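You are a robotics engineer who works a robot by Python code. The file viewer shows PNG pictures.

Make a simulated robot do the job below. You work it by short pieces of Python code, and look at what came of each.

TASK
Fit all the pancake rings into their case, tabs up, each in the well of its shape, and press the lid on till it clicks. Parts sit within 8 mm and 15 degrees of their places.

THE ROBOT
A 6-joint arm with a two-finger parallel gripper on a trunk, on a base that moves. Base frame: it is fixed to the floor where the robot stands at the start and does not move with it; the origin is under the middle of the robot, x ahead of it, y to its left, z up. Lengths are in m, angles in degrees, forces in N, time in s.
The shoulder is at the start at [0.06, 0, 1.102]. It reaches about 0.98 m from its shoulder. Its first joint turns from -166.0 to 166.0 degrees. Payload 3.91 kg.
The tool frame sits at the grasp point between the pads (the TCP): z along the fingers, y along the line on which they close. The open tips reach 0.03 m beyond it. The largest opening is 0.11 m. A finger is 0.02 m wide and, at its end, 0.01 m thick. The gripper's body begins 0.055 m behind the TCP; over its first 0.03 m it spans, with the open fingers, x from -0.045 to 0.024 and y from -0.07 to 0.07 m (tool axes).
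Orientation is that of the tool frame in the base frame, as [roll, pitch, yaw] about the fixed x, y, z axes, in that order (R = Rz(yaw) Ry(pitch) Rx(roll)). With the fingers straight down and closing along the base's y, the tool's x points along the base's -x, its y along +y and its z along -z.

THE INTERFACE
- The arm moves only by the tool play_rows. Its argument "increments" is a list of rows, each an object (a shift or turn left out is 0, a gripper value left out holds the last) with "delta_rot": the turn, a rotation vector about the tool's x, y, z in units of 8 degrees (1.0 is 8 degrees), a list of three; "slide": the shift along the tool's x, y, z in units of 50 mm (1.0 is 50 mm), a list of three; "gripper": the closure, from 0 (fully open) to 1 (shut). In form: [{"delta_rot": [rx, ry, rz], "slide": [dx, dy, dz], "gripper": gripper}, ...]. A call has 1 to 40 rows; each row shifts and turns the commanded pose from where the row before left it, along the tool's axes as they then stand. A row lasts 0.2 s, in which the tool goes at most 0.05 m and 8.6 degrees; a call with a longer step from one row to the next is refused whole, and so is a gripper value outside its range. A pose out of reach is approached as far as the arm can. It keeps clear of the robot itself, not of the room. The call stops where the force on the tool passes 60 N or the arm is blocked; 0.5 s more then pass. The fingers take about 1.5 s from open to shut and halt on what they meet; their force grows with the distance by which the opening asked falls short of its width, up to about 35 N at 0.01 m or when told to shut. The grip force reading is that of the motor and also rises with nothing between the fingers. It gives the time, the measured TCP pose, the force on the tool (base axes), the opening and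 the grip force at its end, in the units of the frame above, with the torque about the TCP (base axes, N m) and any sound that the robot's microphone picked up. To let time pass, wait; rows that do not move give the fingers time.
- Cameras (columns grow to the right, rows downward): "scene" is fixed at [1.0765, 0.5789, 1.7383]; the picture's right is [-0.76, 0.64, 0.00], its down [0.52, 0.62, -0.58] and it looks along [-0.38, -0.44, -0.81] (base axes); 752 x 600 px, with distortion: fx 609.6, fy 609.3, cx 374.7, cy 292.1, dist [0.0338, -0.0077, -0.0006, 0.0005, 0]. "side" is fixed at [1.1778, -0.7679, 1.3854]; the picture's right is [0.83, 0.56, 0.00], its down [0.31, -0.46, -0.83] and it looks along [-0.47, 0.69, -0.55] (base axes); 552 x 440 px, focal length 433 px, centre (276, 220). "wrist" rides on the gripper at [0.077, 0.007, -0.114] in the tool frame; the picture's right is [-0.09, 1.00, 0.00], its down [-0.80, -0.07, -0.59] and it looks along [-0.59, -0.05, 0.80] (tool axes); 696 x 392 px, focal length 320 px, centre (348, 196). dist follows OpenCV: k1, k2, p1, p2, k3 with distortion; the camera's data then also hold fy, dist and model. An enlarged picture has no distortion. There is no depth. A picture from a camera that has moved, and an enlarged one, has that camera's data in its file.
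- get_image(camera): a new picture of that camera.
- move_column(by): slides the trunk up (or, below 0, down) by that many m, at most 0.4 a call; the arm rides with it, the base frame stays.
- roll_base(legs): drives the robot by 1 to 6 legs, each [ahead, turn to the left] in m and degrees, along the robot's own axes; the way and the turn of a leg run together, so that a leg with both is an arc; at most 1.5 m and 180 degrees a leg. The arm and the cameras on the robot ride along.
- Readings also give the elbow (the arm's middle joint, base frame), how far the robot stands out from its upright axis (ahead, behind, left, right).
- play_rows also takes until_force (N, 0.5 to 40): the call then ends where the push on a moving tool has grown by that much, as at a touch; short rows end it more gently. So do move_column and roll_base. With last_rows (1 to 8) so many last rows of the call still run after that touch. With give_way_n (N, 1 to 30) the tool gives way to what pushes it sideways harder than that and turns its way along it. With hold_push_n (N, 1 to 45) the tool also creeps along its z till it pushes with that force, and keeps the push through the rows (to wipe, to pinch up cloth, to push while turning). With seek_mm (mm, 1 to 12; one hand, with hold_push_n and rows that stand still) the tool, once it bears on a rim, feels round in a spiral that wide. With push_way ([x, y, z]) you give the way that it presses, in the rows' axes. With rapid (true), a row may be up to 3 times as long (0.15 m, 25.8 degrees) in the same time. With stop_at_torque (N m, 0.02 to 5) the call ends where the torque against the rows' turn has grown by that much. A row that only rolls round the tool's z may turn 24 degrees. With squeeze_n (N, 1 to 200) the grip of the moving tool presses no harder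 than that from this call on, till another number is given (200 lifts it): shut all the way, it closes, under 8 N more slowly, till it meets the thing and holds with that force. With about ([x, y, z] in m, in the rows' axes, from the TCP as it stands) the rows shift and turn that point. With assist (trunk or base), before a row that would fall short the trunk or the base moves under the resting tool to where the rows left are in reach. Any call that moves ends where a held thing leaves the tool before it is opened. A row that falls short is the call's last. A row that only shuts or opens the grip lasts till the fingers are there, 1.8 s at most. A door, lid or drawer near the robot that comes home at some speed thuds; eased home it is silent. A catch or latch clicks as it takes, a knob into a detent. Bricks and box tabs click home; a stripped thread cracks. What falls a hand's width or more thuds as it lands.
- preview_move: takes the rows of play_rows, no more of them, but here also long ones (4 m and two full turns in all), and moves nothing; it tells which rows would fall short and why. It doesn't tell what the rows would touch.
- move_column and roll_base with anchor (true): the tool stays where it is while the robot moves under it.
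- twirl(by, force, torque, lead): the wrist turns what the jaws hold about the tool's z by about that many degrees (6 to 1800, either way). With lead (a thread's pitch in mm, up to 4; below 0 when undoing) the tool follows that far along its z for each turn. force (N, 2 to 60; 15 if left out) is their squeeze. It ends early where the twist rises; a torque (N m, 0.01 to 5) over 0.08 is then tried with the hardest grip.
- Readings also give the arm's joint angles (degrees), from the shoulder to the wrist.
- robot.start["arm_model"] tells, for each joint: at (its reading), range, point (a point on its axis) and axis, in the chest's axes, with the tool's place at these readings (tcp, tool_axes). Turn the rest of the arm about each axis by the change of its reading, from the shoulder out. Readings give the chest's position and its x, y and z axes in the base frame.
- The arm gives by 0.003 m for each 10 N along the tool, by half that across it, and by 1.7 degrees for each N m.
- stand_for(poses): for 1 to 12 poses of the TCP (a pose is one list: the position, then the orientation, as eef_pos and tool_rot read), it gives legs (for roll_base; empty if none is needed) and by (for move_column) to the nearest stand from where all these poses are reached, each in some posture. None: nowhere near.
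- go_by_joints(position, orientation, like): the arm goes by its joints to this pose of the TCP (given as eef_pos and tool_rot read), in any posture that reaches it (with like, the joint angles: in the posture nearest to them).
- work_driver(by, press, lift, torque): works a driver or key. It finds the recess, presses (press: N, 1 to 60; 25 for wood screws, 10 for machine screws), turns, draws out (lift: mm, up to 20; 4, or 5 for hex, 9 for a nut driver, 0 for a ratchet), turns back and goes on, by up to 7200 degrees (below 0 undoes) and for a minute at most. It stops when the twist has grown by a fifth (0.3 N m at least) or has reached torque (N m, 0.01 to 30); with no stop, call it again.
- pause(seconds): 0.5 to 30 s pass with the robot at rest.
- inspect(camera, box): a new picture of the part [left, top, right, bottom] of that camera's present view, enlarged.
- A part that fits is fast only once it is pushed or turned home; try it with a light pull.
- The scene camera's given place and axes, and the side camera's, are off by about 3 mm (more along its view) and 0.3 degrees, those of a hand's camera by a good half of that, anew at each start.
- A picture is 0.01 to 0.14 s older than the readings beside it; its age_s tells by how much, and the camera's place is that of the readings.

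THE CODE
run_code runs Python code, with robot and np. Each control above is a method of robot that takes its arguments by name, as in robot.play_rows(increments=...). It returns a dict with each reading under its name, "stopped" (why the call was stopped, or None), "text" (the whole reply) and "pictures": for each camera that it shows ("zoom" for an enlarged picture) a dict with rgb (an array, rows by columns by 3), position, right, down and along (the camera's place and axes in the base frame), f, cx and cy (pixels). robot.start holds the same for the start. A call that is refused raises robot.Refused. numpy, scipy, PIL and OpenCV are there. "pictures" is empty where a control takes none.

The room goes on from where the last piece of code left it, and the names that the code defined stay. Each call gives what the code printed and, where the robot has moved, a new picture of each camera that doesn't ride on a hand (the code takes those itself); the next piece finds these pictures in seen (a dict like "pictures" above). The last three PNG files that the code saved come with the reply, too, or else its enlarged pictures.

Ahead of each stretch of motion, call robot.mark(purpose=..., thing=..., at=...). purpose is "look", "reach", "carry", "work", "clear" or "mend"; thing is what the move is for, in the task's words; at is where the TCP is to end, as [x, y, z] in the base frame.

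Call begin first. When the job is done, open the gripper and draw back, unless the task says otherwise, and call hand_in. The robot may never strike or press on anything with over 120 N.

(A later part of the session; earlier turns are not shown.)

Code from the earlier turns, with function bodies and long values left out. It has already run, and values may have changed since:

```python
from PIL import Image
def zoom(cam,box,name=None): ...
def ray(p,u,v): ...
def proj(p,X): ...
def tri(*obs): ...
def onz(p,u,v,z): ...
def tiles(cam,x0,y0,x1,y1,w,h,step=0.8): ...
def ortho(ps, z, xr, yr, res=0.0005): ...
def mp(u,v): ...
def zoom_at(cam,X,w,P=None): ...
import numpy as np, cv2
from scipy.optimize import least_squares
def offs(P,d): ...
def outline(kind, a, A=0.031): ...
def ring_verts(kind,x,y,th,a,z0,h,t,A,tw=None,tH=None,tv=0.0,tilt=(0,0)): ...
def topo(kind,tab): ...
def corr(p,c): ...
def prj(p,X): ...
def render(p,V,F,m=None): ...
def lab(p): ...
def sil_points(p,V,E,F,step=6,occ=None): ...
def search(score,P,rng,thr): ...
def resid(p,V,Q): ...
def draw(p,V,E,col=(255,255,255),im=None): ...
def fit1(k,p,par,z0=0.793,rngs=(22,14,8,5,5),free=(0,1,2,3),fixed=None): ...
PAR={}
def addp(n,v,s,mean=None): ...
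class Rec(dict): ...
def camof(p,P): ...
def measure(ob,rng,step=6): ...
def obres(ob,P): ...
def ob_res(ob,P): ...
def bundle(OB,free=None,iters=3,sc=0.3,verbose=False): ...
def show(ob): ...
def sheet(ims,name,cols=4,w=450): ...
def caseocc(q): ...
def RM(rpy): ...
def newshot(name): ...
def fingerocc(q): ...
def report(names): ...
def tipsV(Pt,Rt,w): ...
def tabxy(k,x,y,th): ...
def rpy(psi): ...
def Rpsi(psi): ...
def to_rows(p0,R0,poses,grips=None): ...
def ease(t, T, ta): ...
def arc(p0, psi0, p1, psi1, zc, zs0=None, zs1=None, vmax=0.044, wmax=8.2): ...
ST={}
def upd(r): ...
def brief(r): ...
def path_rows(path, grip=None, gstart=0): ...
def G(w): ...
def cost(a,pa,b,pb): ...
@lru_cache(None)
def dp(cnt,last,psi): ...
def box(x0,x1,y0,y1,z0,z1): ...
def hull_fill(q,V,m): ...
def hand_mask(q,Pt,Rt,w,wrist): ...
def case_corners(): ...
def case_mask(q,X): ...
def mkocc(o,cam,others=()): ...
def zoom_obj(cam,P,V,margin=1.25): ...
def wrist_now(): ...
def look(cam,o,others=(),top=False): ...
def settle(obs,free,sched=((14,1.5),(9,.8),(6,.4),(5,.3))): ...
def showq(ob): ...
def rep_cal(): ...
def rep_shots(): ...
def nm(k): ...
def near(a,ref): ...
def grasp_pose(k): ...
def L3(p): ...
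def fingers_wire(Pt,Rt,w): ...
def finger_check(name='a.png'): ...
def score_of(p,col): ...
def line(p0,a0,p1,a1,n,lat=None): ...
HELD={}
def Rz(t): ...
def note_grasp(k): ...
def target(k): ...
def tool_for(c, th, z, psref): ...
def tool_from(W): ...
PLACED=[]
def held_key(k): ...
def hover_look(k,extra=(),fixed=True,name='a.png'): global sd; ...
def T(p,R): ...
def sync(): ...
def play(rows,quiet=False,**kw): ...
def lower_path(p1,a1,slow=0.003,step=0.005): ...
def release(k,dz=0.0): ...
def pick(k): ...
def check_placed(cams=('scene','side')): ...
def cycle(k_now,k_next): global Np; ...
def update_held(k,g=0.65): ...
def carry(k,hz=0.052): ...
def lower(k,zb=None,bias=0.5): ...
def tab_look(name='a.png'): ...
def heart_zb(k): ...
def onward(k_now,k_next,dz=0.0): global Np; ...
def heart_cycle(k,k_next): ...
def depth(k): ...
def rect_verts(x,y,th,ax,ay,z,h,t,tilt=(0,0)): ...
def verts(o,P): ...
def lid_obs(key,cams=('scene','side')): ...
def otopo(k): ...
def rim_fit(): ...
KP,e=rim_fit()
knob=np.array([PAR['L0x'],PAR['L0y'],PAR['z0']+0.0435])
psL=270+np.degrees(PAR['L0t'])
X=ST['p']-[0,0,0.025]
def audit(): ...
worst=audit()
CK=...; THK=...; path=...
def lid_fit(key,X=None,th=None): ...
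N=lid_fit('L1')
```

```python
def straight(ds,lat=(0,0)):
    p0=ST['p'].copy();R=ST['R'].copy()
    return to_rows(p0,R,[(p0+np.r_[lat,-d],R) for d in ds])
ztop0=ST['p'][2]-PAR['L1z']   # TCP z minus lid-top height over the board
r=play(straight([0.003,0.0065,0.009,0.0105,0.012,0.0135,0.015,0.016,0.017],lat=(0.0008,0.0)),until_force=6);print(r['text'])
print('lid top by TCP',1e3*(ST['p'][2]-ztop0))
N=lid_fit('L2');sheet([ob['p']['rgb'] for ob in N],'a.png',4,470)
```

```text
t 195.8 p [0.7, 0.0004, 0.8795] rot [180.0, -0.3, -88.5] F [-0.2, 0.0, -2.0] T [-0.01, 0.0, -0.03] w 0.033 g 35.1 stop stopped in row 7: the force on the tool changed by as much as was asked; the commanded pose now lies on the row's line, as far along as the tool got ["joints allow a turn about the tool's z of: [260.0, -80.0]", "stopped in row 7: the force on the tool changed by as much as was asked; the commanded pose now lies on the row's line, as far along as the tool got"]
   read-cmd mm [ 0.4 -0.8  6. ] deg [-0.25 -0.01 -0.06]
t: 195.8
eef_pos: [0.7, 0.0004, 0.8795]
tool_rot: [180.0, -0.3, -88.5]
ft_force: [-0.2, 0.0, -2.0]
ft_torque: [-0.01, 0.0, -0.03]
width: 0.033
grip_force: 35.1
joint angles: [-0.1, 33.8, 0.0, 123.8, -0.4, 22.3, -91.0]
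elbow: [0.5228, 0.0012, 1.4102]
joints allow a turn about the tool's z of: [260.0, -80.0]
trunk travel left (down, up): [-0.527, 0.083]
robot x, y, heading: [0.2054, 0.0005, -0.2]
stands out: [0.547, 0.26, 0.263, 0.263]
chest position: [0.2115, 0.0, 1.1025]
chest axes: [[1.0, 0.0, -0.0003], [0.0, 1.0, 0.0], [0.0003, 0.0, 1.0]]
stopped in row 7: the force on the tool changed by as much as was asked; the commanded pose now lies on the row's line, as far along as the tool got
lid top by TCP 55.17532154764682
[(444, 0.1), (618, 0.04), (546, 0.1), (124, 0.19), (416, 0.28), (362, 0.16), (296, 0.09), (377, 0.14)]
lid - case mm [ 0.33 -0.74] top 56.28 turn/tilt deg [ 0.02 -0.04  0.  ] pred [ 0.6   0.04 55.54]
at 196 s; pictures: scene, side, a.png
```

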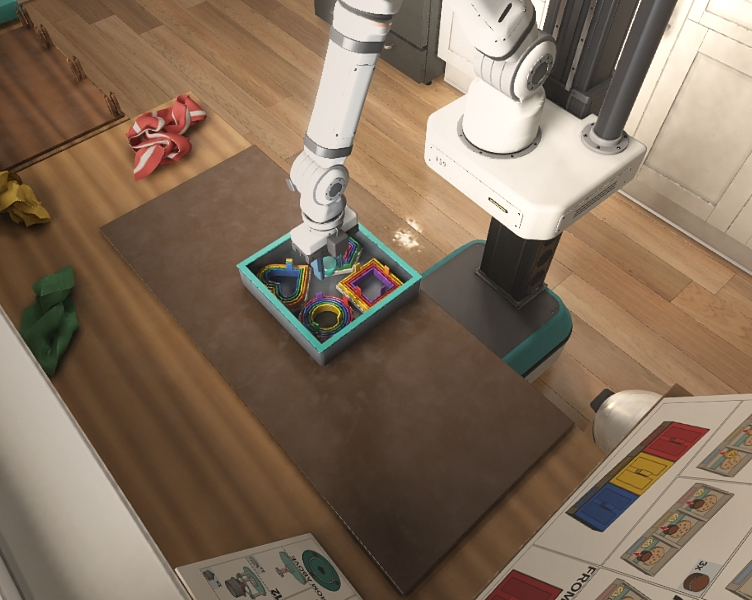

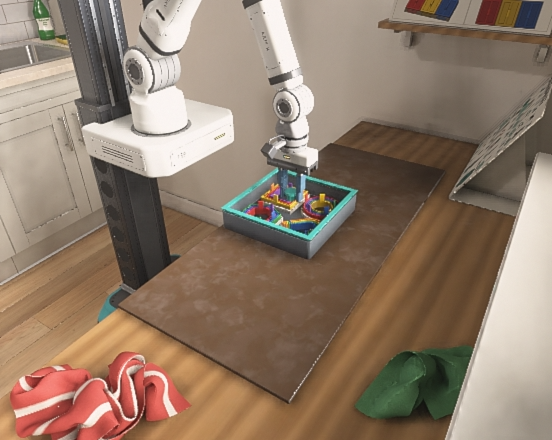

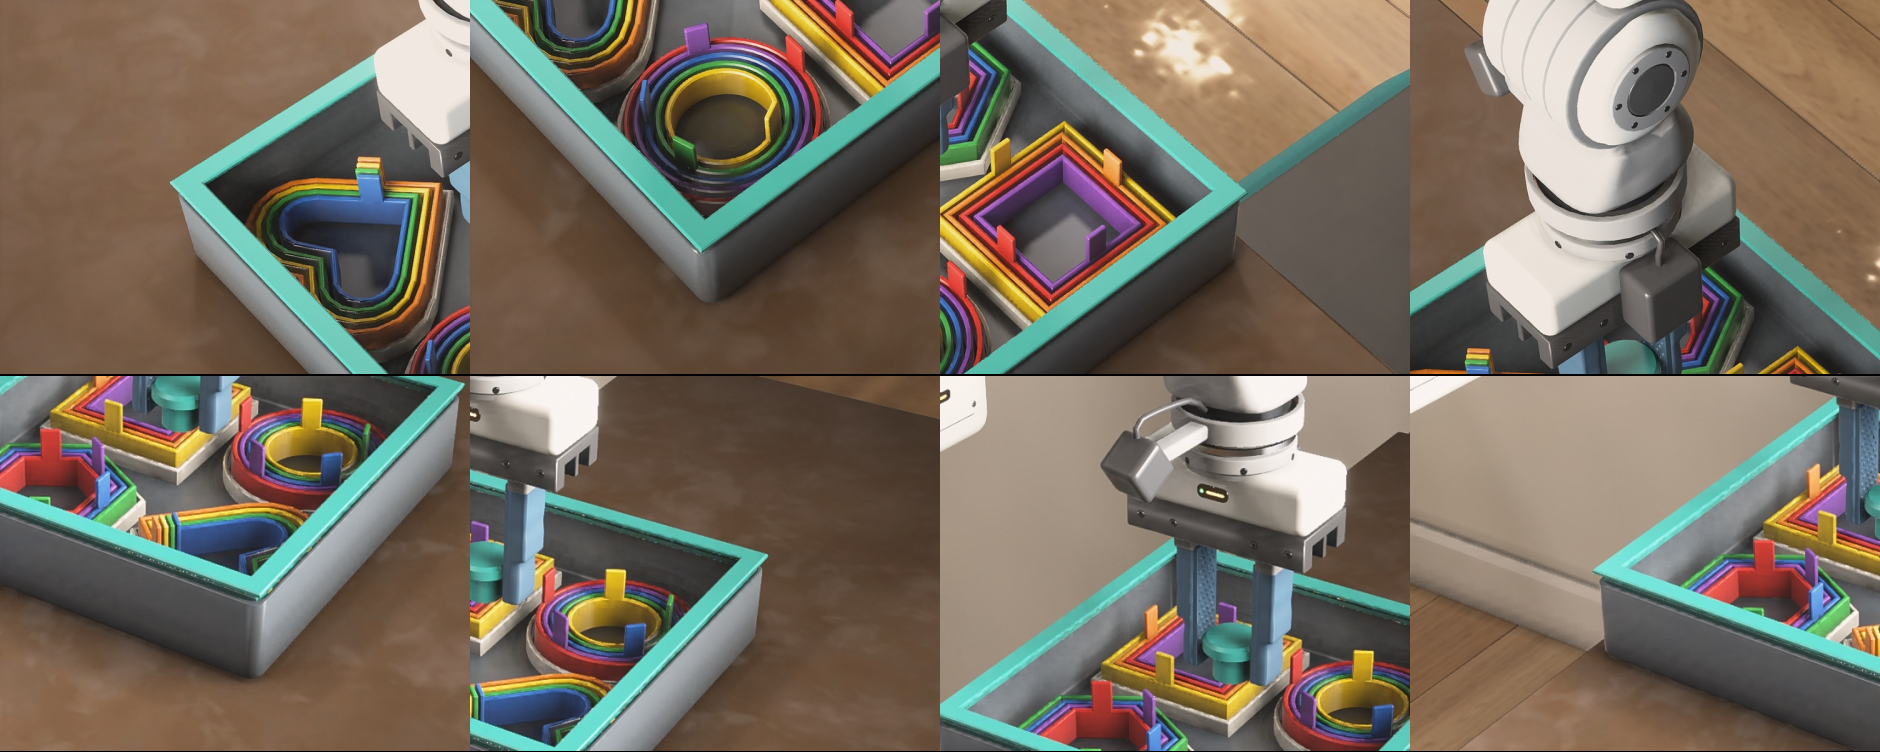

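```python
robot.mark(purpose='work',thing='lid',at=L3(ST['p']-[0,0,0.0055]))
r=play(straight(list(np.arange(1,11)*0.0015),lat=(-0.0002,0.0005)),until_force=28);print(r['text'])
N=lid_fit('L3');sheet([ob['p']['rgb'] for ob in N],'a.png',4,470)
```

```text
t 198.3 p [0.7005, 0.0009, 0.8775] rot [-179.9, -0.3, -88.5] F [-1.1, 0.9, -0.5] T [-0.01, -0.68, 0.01] w 0.033 g 35.3 stop stopped in row 10: the force on the tool changed by as much as was asked; the commanded pose now lies on the row's line, as far along as the tool got ["joints allow a turn about the tool's z of: [260.0, -80.0]", 'heard: snap', "stopped in row 10: the force on the tool changed by as much as was asked; the commanded pose now lies on the row's line, as far along as the tool got"]
   read-cmd mm [ 1.1 -0.8 13. ] deg [-0.25 -0.11 -0.06]
t: 198.3
eef_pos: [0.7005, 0.0009, 0.8775]
tool_rot: [-179.9, -0.3, -88.5]
ft_force: [-1.1, 0.9, -0.5]
ft_torque: [-0.01, -0.68, 0.01]
width: 0.033
grip_force: 35.3
joint angles: [-0.1, 34.0, 0.0, 123.8, -0.5, 22.1, -90.9]
elbow: [0.5277, 0.0027, 1.4136]
joints allow a turn about the tool's z of: [260.0, -80.0]
trunk travel left (down, up): [-0.527, 0.083]
robot x, y, heading: [0.2054, 0.0005, -0.2]
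stands out: [0.547, 0.26, 0.263, 0.263]
chest position: [0.2114, 0.0, 1.1023]
chest axes: [[1.0, 0.0, -0.0002], [0.0, 1.0, 0.0], [0.0002, 0.0, 1.0]]
heard: snap
stopped in row 10: the force on the tool changed by as much as was asked; the commanded pose now lies on the row's line, as far along as the tool got
[(448, 0.06), (616, 0.03), (548, 0.09), (120, 0.19), (420, 0.23), (366, 0.13), (290, 0.09), (361, 0.13)]
lid - case mm [ 0.71 -0.82] top 55.1 turn/tilt deg [ 0.02 -0.03 -0.  ] pred [ 0.4   0.54 53.54]
at 198 s; pictures: scene, side, a.png
```

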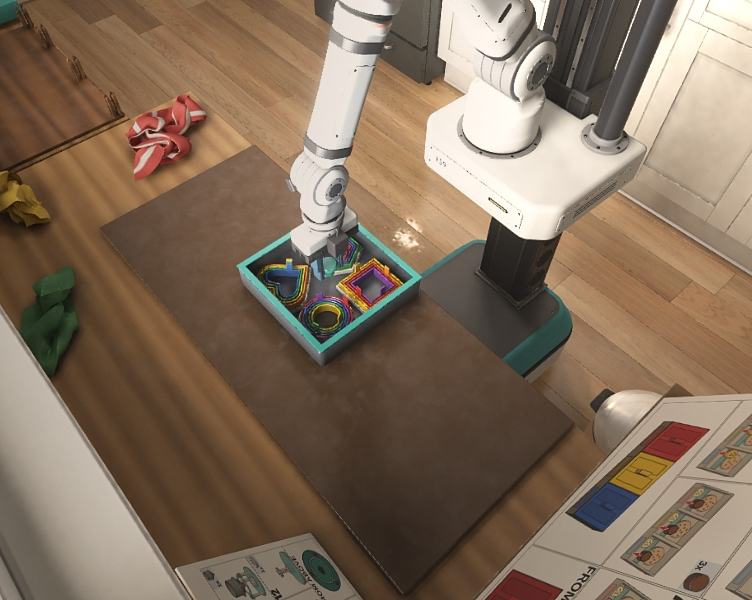

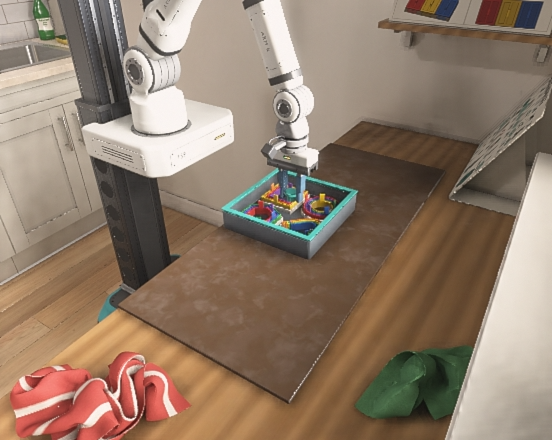

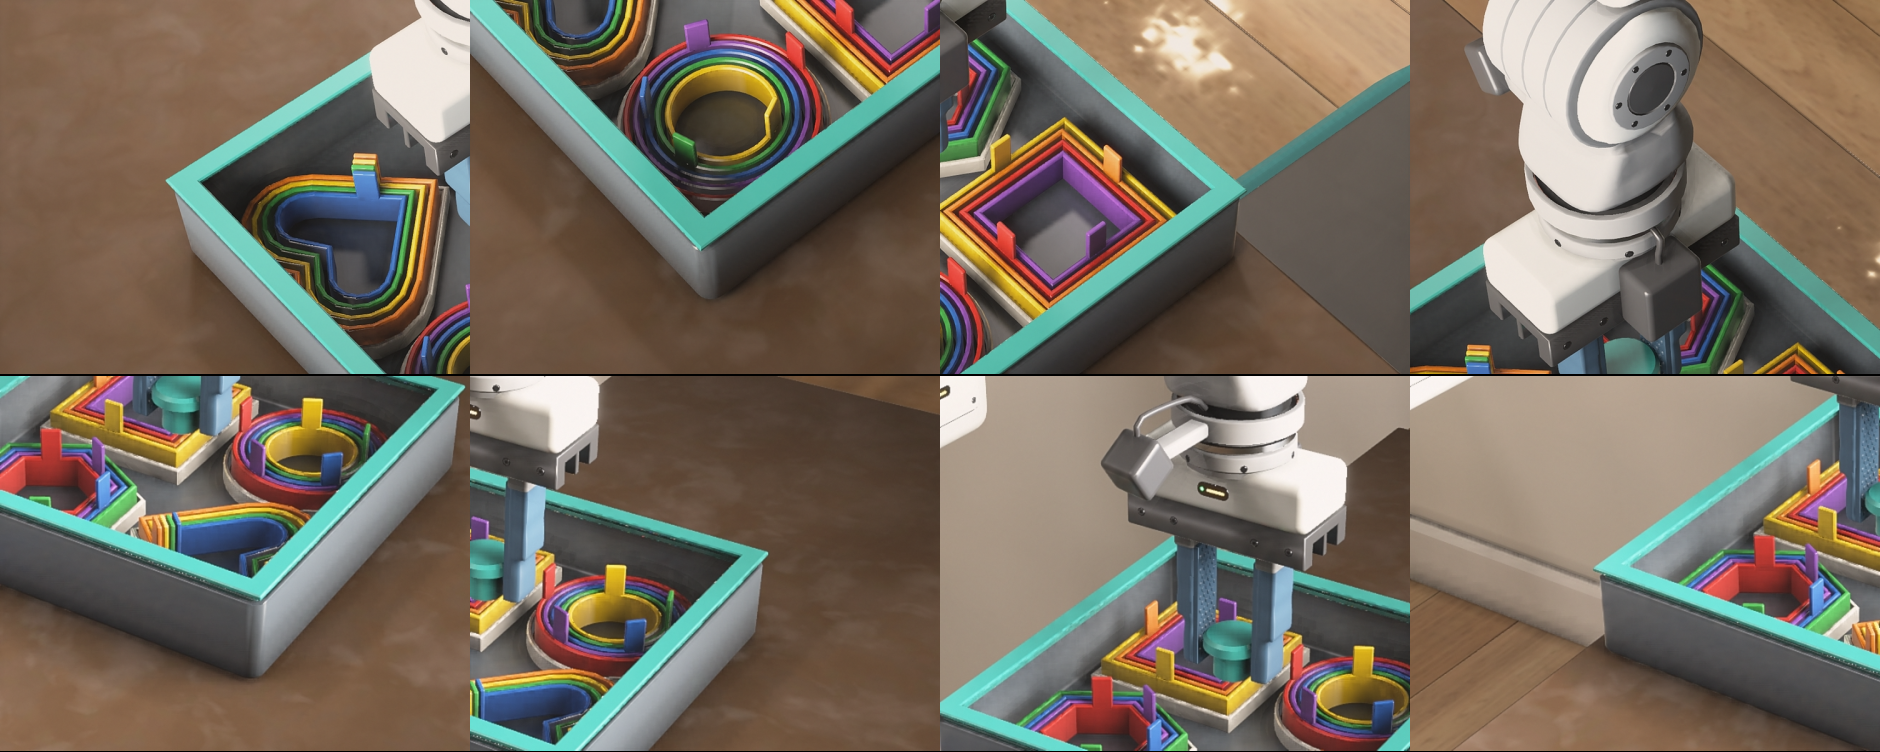

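```python
V=verts(('s_teal','L3'),PAR)
pre=[zoom_at('side',V[4]-[0,0,.01],46)['rgb'],zoom_at('side',V[7]-[0,0,.01],46)['rgb'],zoom_at('scene',V[5]-[0,0,.01],60)['rgb']]
robot.mark(purpose='work',thing='lid',at=L3(ST['p']+[0,0,0.002]))
r=play(straight([-0.0007,-0.0014,-0.0021,-0.0028])+[{},{}],until_force=6);print(r['text'])
N=lid_fit('L4')
post=[zoom_at('side',V[4]-[0,0,.01],46)['rgb'],zoom_at('side',V[7]-[0,0,.01],46)['rgb'],zoom_at('scene',V[5]-[0,0,.01],60)['rgb']]
sheet(pre+post,'a.png',3,560)
```

```text
t 199.8 p [0.7005, 0.001, 0.8775] rot [-179.9, -0.3, -88.5] F [1.8, -2.2, -4.2] T [-0.01, -0.29, -0.01] w 0.033 g 34.7 stop stopped in row 5: the force on the tool changed by as much as was asked; the commanded pose now lies on the row's line, as far along as the tool got ["joints allow a turn about the tool's z of: [260.0, -80.0]", "stopped in row 5: the force on the tool changed by as much as was asked; the commanded pose now lies on the row's line, as far along as the tool got"]
   read-cmd mm [ 1.1 -0.7 -2.8] deg [-0.25 -0.11 -0.06]
t: 199.8
eef_pos: [0.7005, 0.001, 0.8775]
tool_rot: [-179.9, -0.3, -88.5]
ft_force: [1.8, -2.2, -4.2]
ft_torque: [-0.01, -0.29, -0.01]
width: 0.033
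grip_force: 34.7
joint angles: [-0.2, 34.0, 0.0, 123.8, -0.6, 22.1, -90.8]
elbow: [0.5248, -0.0006, 1.4166]
joints allow a turn about the tool's z of: [260.0, -80.0]
trunk travel left (down, up): [-0.527, 0.083]
robot x, y, heading: [0.2054, 0.0005, -0.2]
stands out: [0.547, 0.26, 0.263, 0.263]
chest position: [0.2117, -0.0002, 1.1026]
chest axes: [[1.0, 0.0, -0.0004], [0.0, 1.0, 0.0002], [0.0004, -0.0002, 1.0]]
stopped in row 5: the force on the tool changed by as much as was asked; the commanded pose now lies on the row's line, as far along as the tool got
[(450, 0.07), (616, 0.04), (548, 0.1), (120, 0.18), (422, 0.23), (366, 0.13), (294, 0.1), (360, 0.12)]
lid - case mm [ 0.69 -0.79] top 55.1 turn/tilt deg [ 0.02 -0.03 -0.  ] pred [ 0.4   0.54 53.54]
at 200 s; pictures: scene, side, a.png
```

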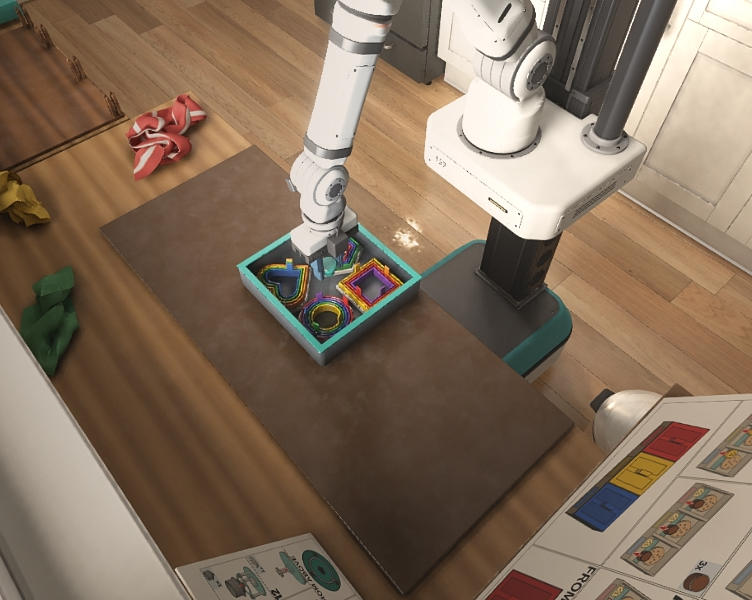

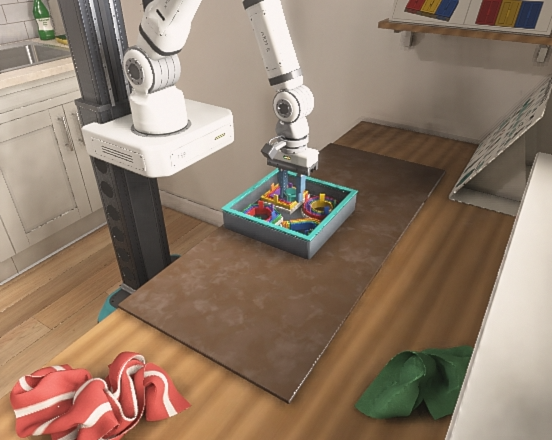

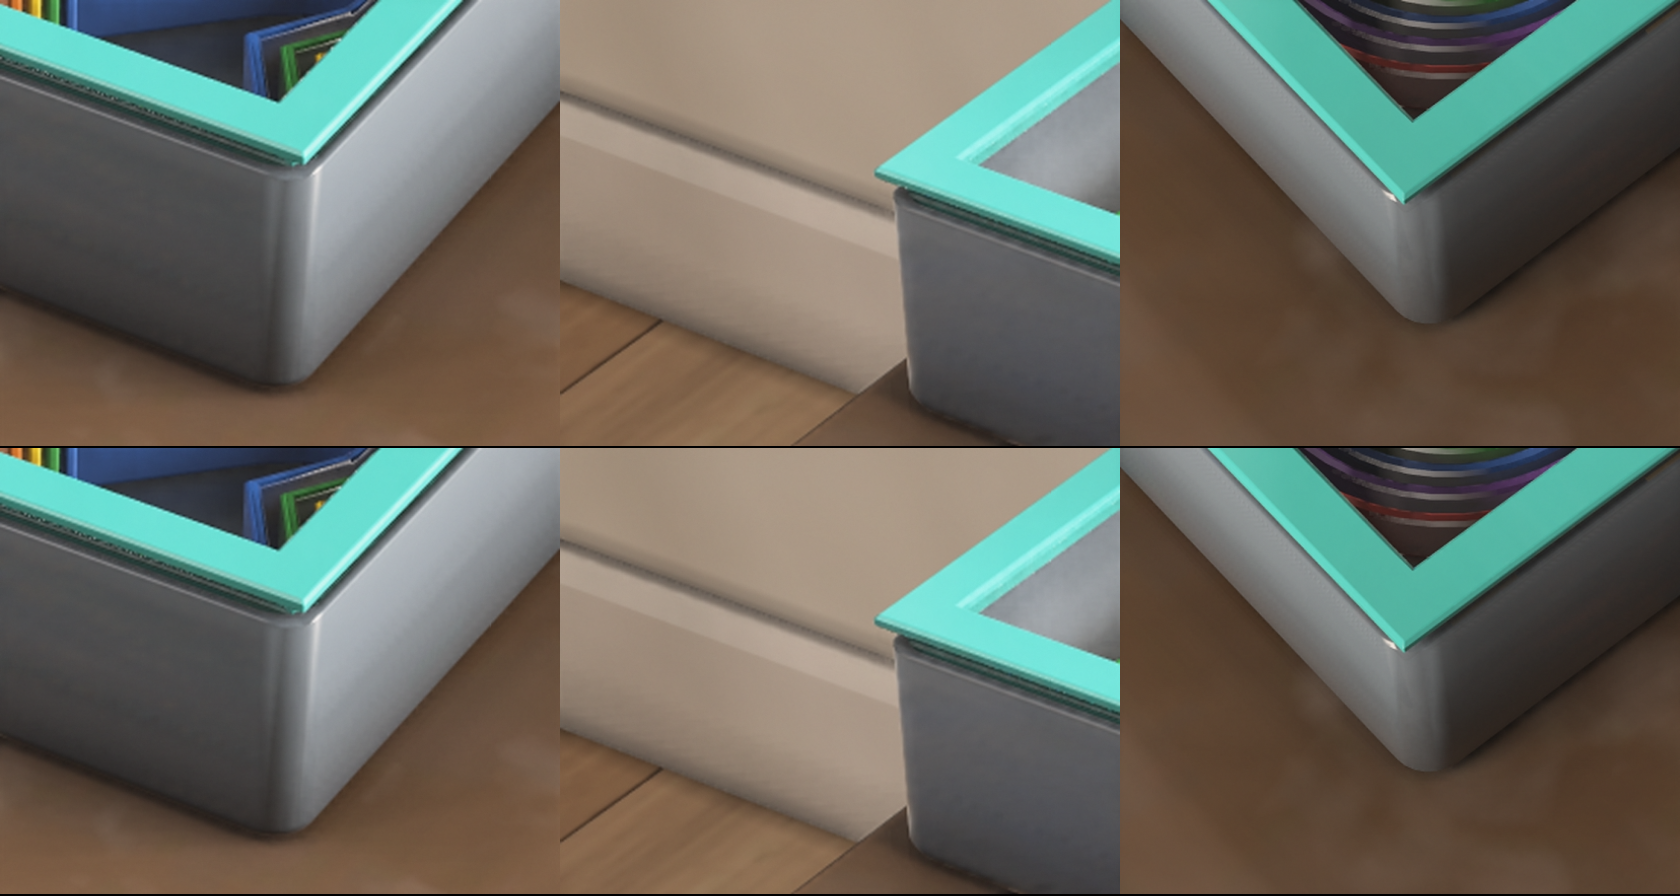

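```python
end=np.array([0.60,0.0,1.03])
robot.mark(purpose='clear',thing='lid',at=L3(end))
r=play([{'gripper':G(0.056)}],quiet=True);print(r['width'],r['stopped'],r['ft_force'])
if r['width']>0.05:
    path=arc(ST['p'],ST['psi'],end,ST['psi'],end[2],zs0=ST['p'][2]+0.045)
    r=play(path_rows(path,0.0))
N=lid_fit('L5',np.array([PAR['L4x'],PAR['L4y'],PAR['z0']+PAR['L4z']]),PAR['L4t'])
print(audit())
p=zoom('scene',[230,190,430,375],'a.png');p=zoom('side',[210,155,370,270],'b.png')
```

```text
0.0562 None [0.3, -0.7, -1.1]
t 202.6 p [0.5997, -0.0014, 1.0311] rot [-179.9, -0.3, -88.5] F [0.9, -0.9, 0.8] T [-0.02, -0.01, -0.01] w 0.1092 g 0.0 stop None ["joints allow a turn about the tool's z of: [260.0, -80.0]"]
   read-cmd mm [-0.3 -1.4  1.1] deg [-0.3  -0.11 -0.05]
[(614, 0.07), (622, 0.05), (620, 0.07), (624, 0.24), (422, 0.23), (462, 0.16), (448, 0.12), (414, 0.12)]
lid - case mm [ 0.65 -0.75] top 55.07 turn/tilt deg [ 0.01 -0.03  0.01] pred [ 0.69 -0.79 55.1 ]
s_yellow  off 0.9 mm  z 5.9  turn 0.3 tilt 0.5  fit 0.05
c_red     off 0.6 mm  z 3.8  turn 0.5 tilt 0.2  fit 0.05
s_orange  off 1.4 mm  z 5.2  turn 0.1 tilt 0.1  fit 0.04
s_red     off 1.0 mm  z 5.6  turn 0.1 tilt 0.2  fit 0.05
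s_purple  off 1.6 mm  z 6.1  turn 0.0 tilt 0.4  fit 0.07
c_purple  off 1.5 mm  z 4.0  turn 0.3 tilt 0.3  fit 0.08
h_orange  off 1.1 mm  z 5.2  turn 0.2 tilt 0.2  fit 0.06
x_green   off 1.3 mm  z 4.9  turn 0.3 tilt 0.1  fit 0.06
c_blue    off 1.4 mm  z 4.0  turn -0.1 tilt 0.6  fit 0.06
h_yellow  off 2.4 mm  z 4.7  turn 0.2 tilt 0.2  fit 0.07
c_green   off 1.2 mm  z 4.4  turn -0.0 tilt 0.2  fit 0.05
h_green   off 4.0 mm  z 4.4  turn 0.3 tilt 0.4  fit 0.08
x_blue    off 1.5 mm  z 5.0  turn 0.0 tilt 0.2  fit 0.05
c_yellow  off 0.9 mm  z 5.4  turn -0.4 tilt 0.3  fit 0.06
x_purple  off 1.0 mm  z 5.6  turn 0.3 tilt 0.4  fit 0.06
x_red     off 0.6 mm  z 5.0  turn 0.2 tilt 0.5  fit 0.04
h_blue    off 6.1 mm  z 3.4  turn 0.1 tilt 0.1  fit 0.06
6.144404260691996
at 203 s; pictures: scene, side, a.png, b.png
```

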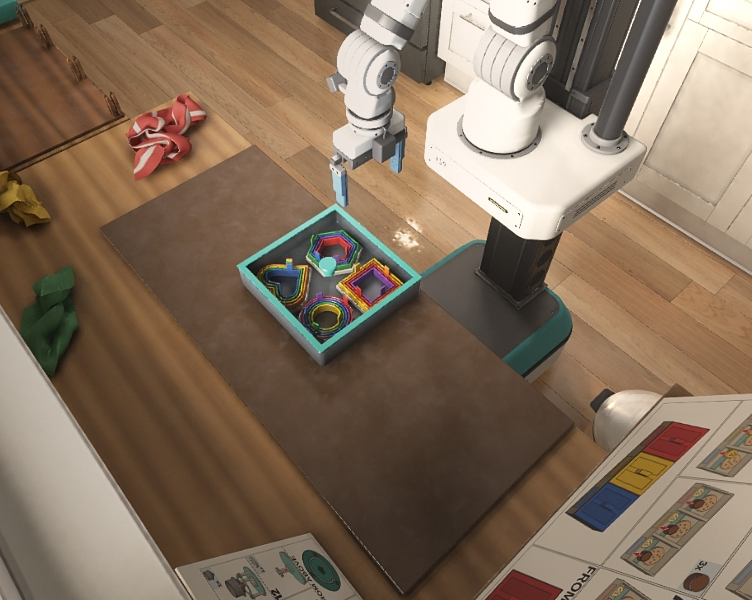

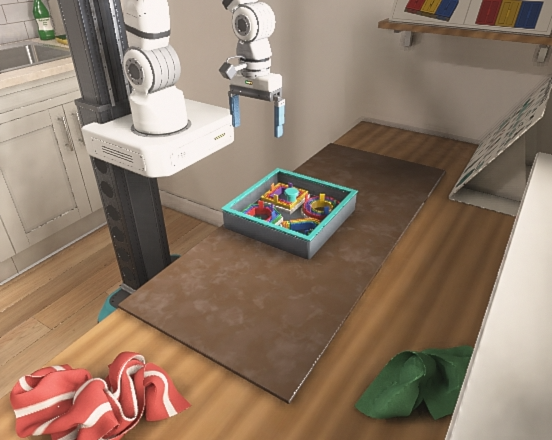

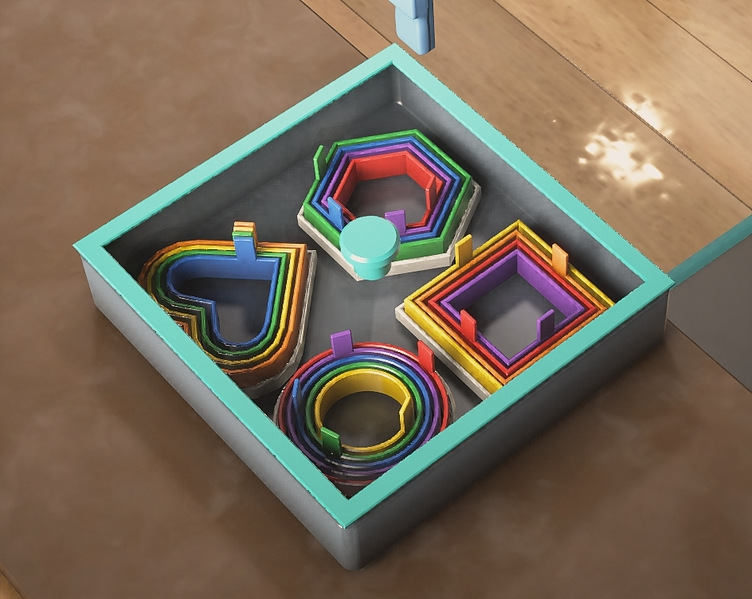

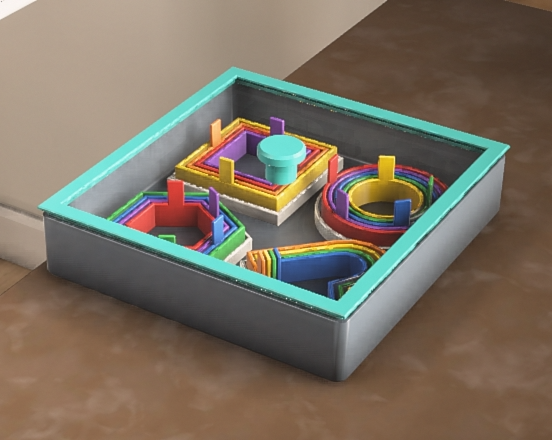

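Request:
hand_in()

```text
Handed in.
```

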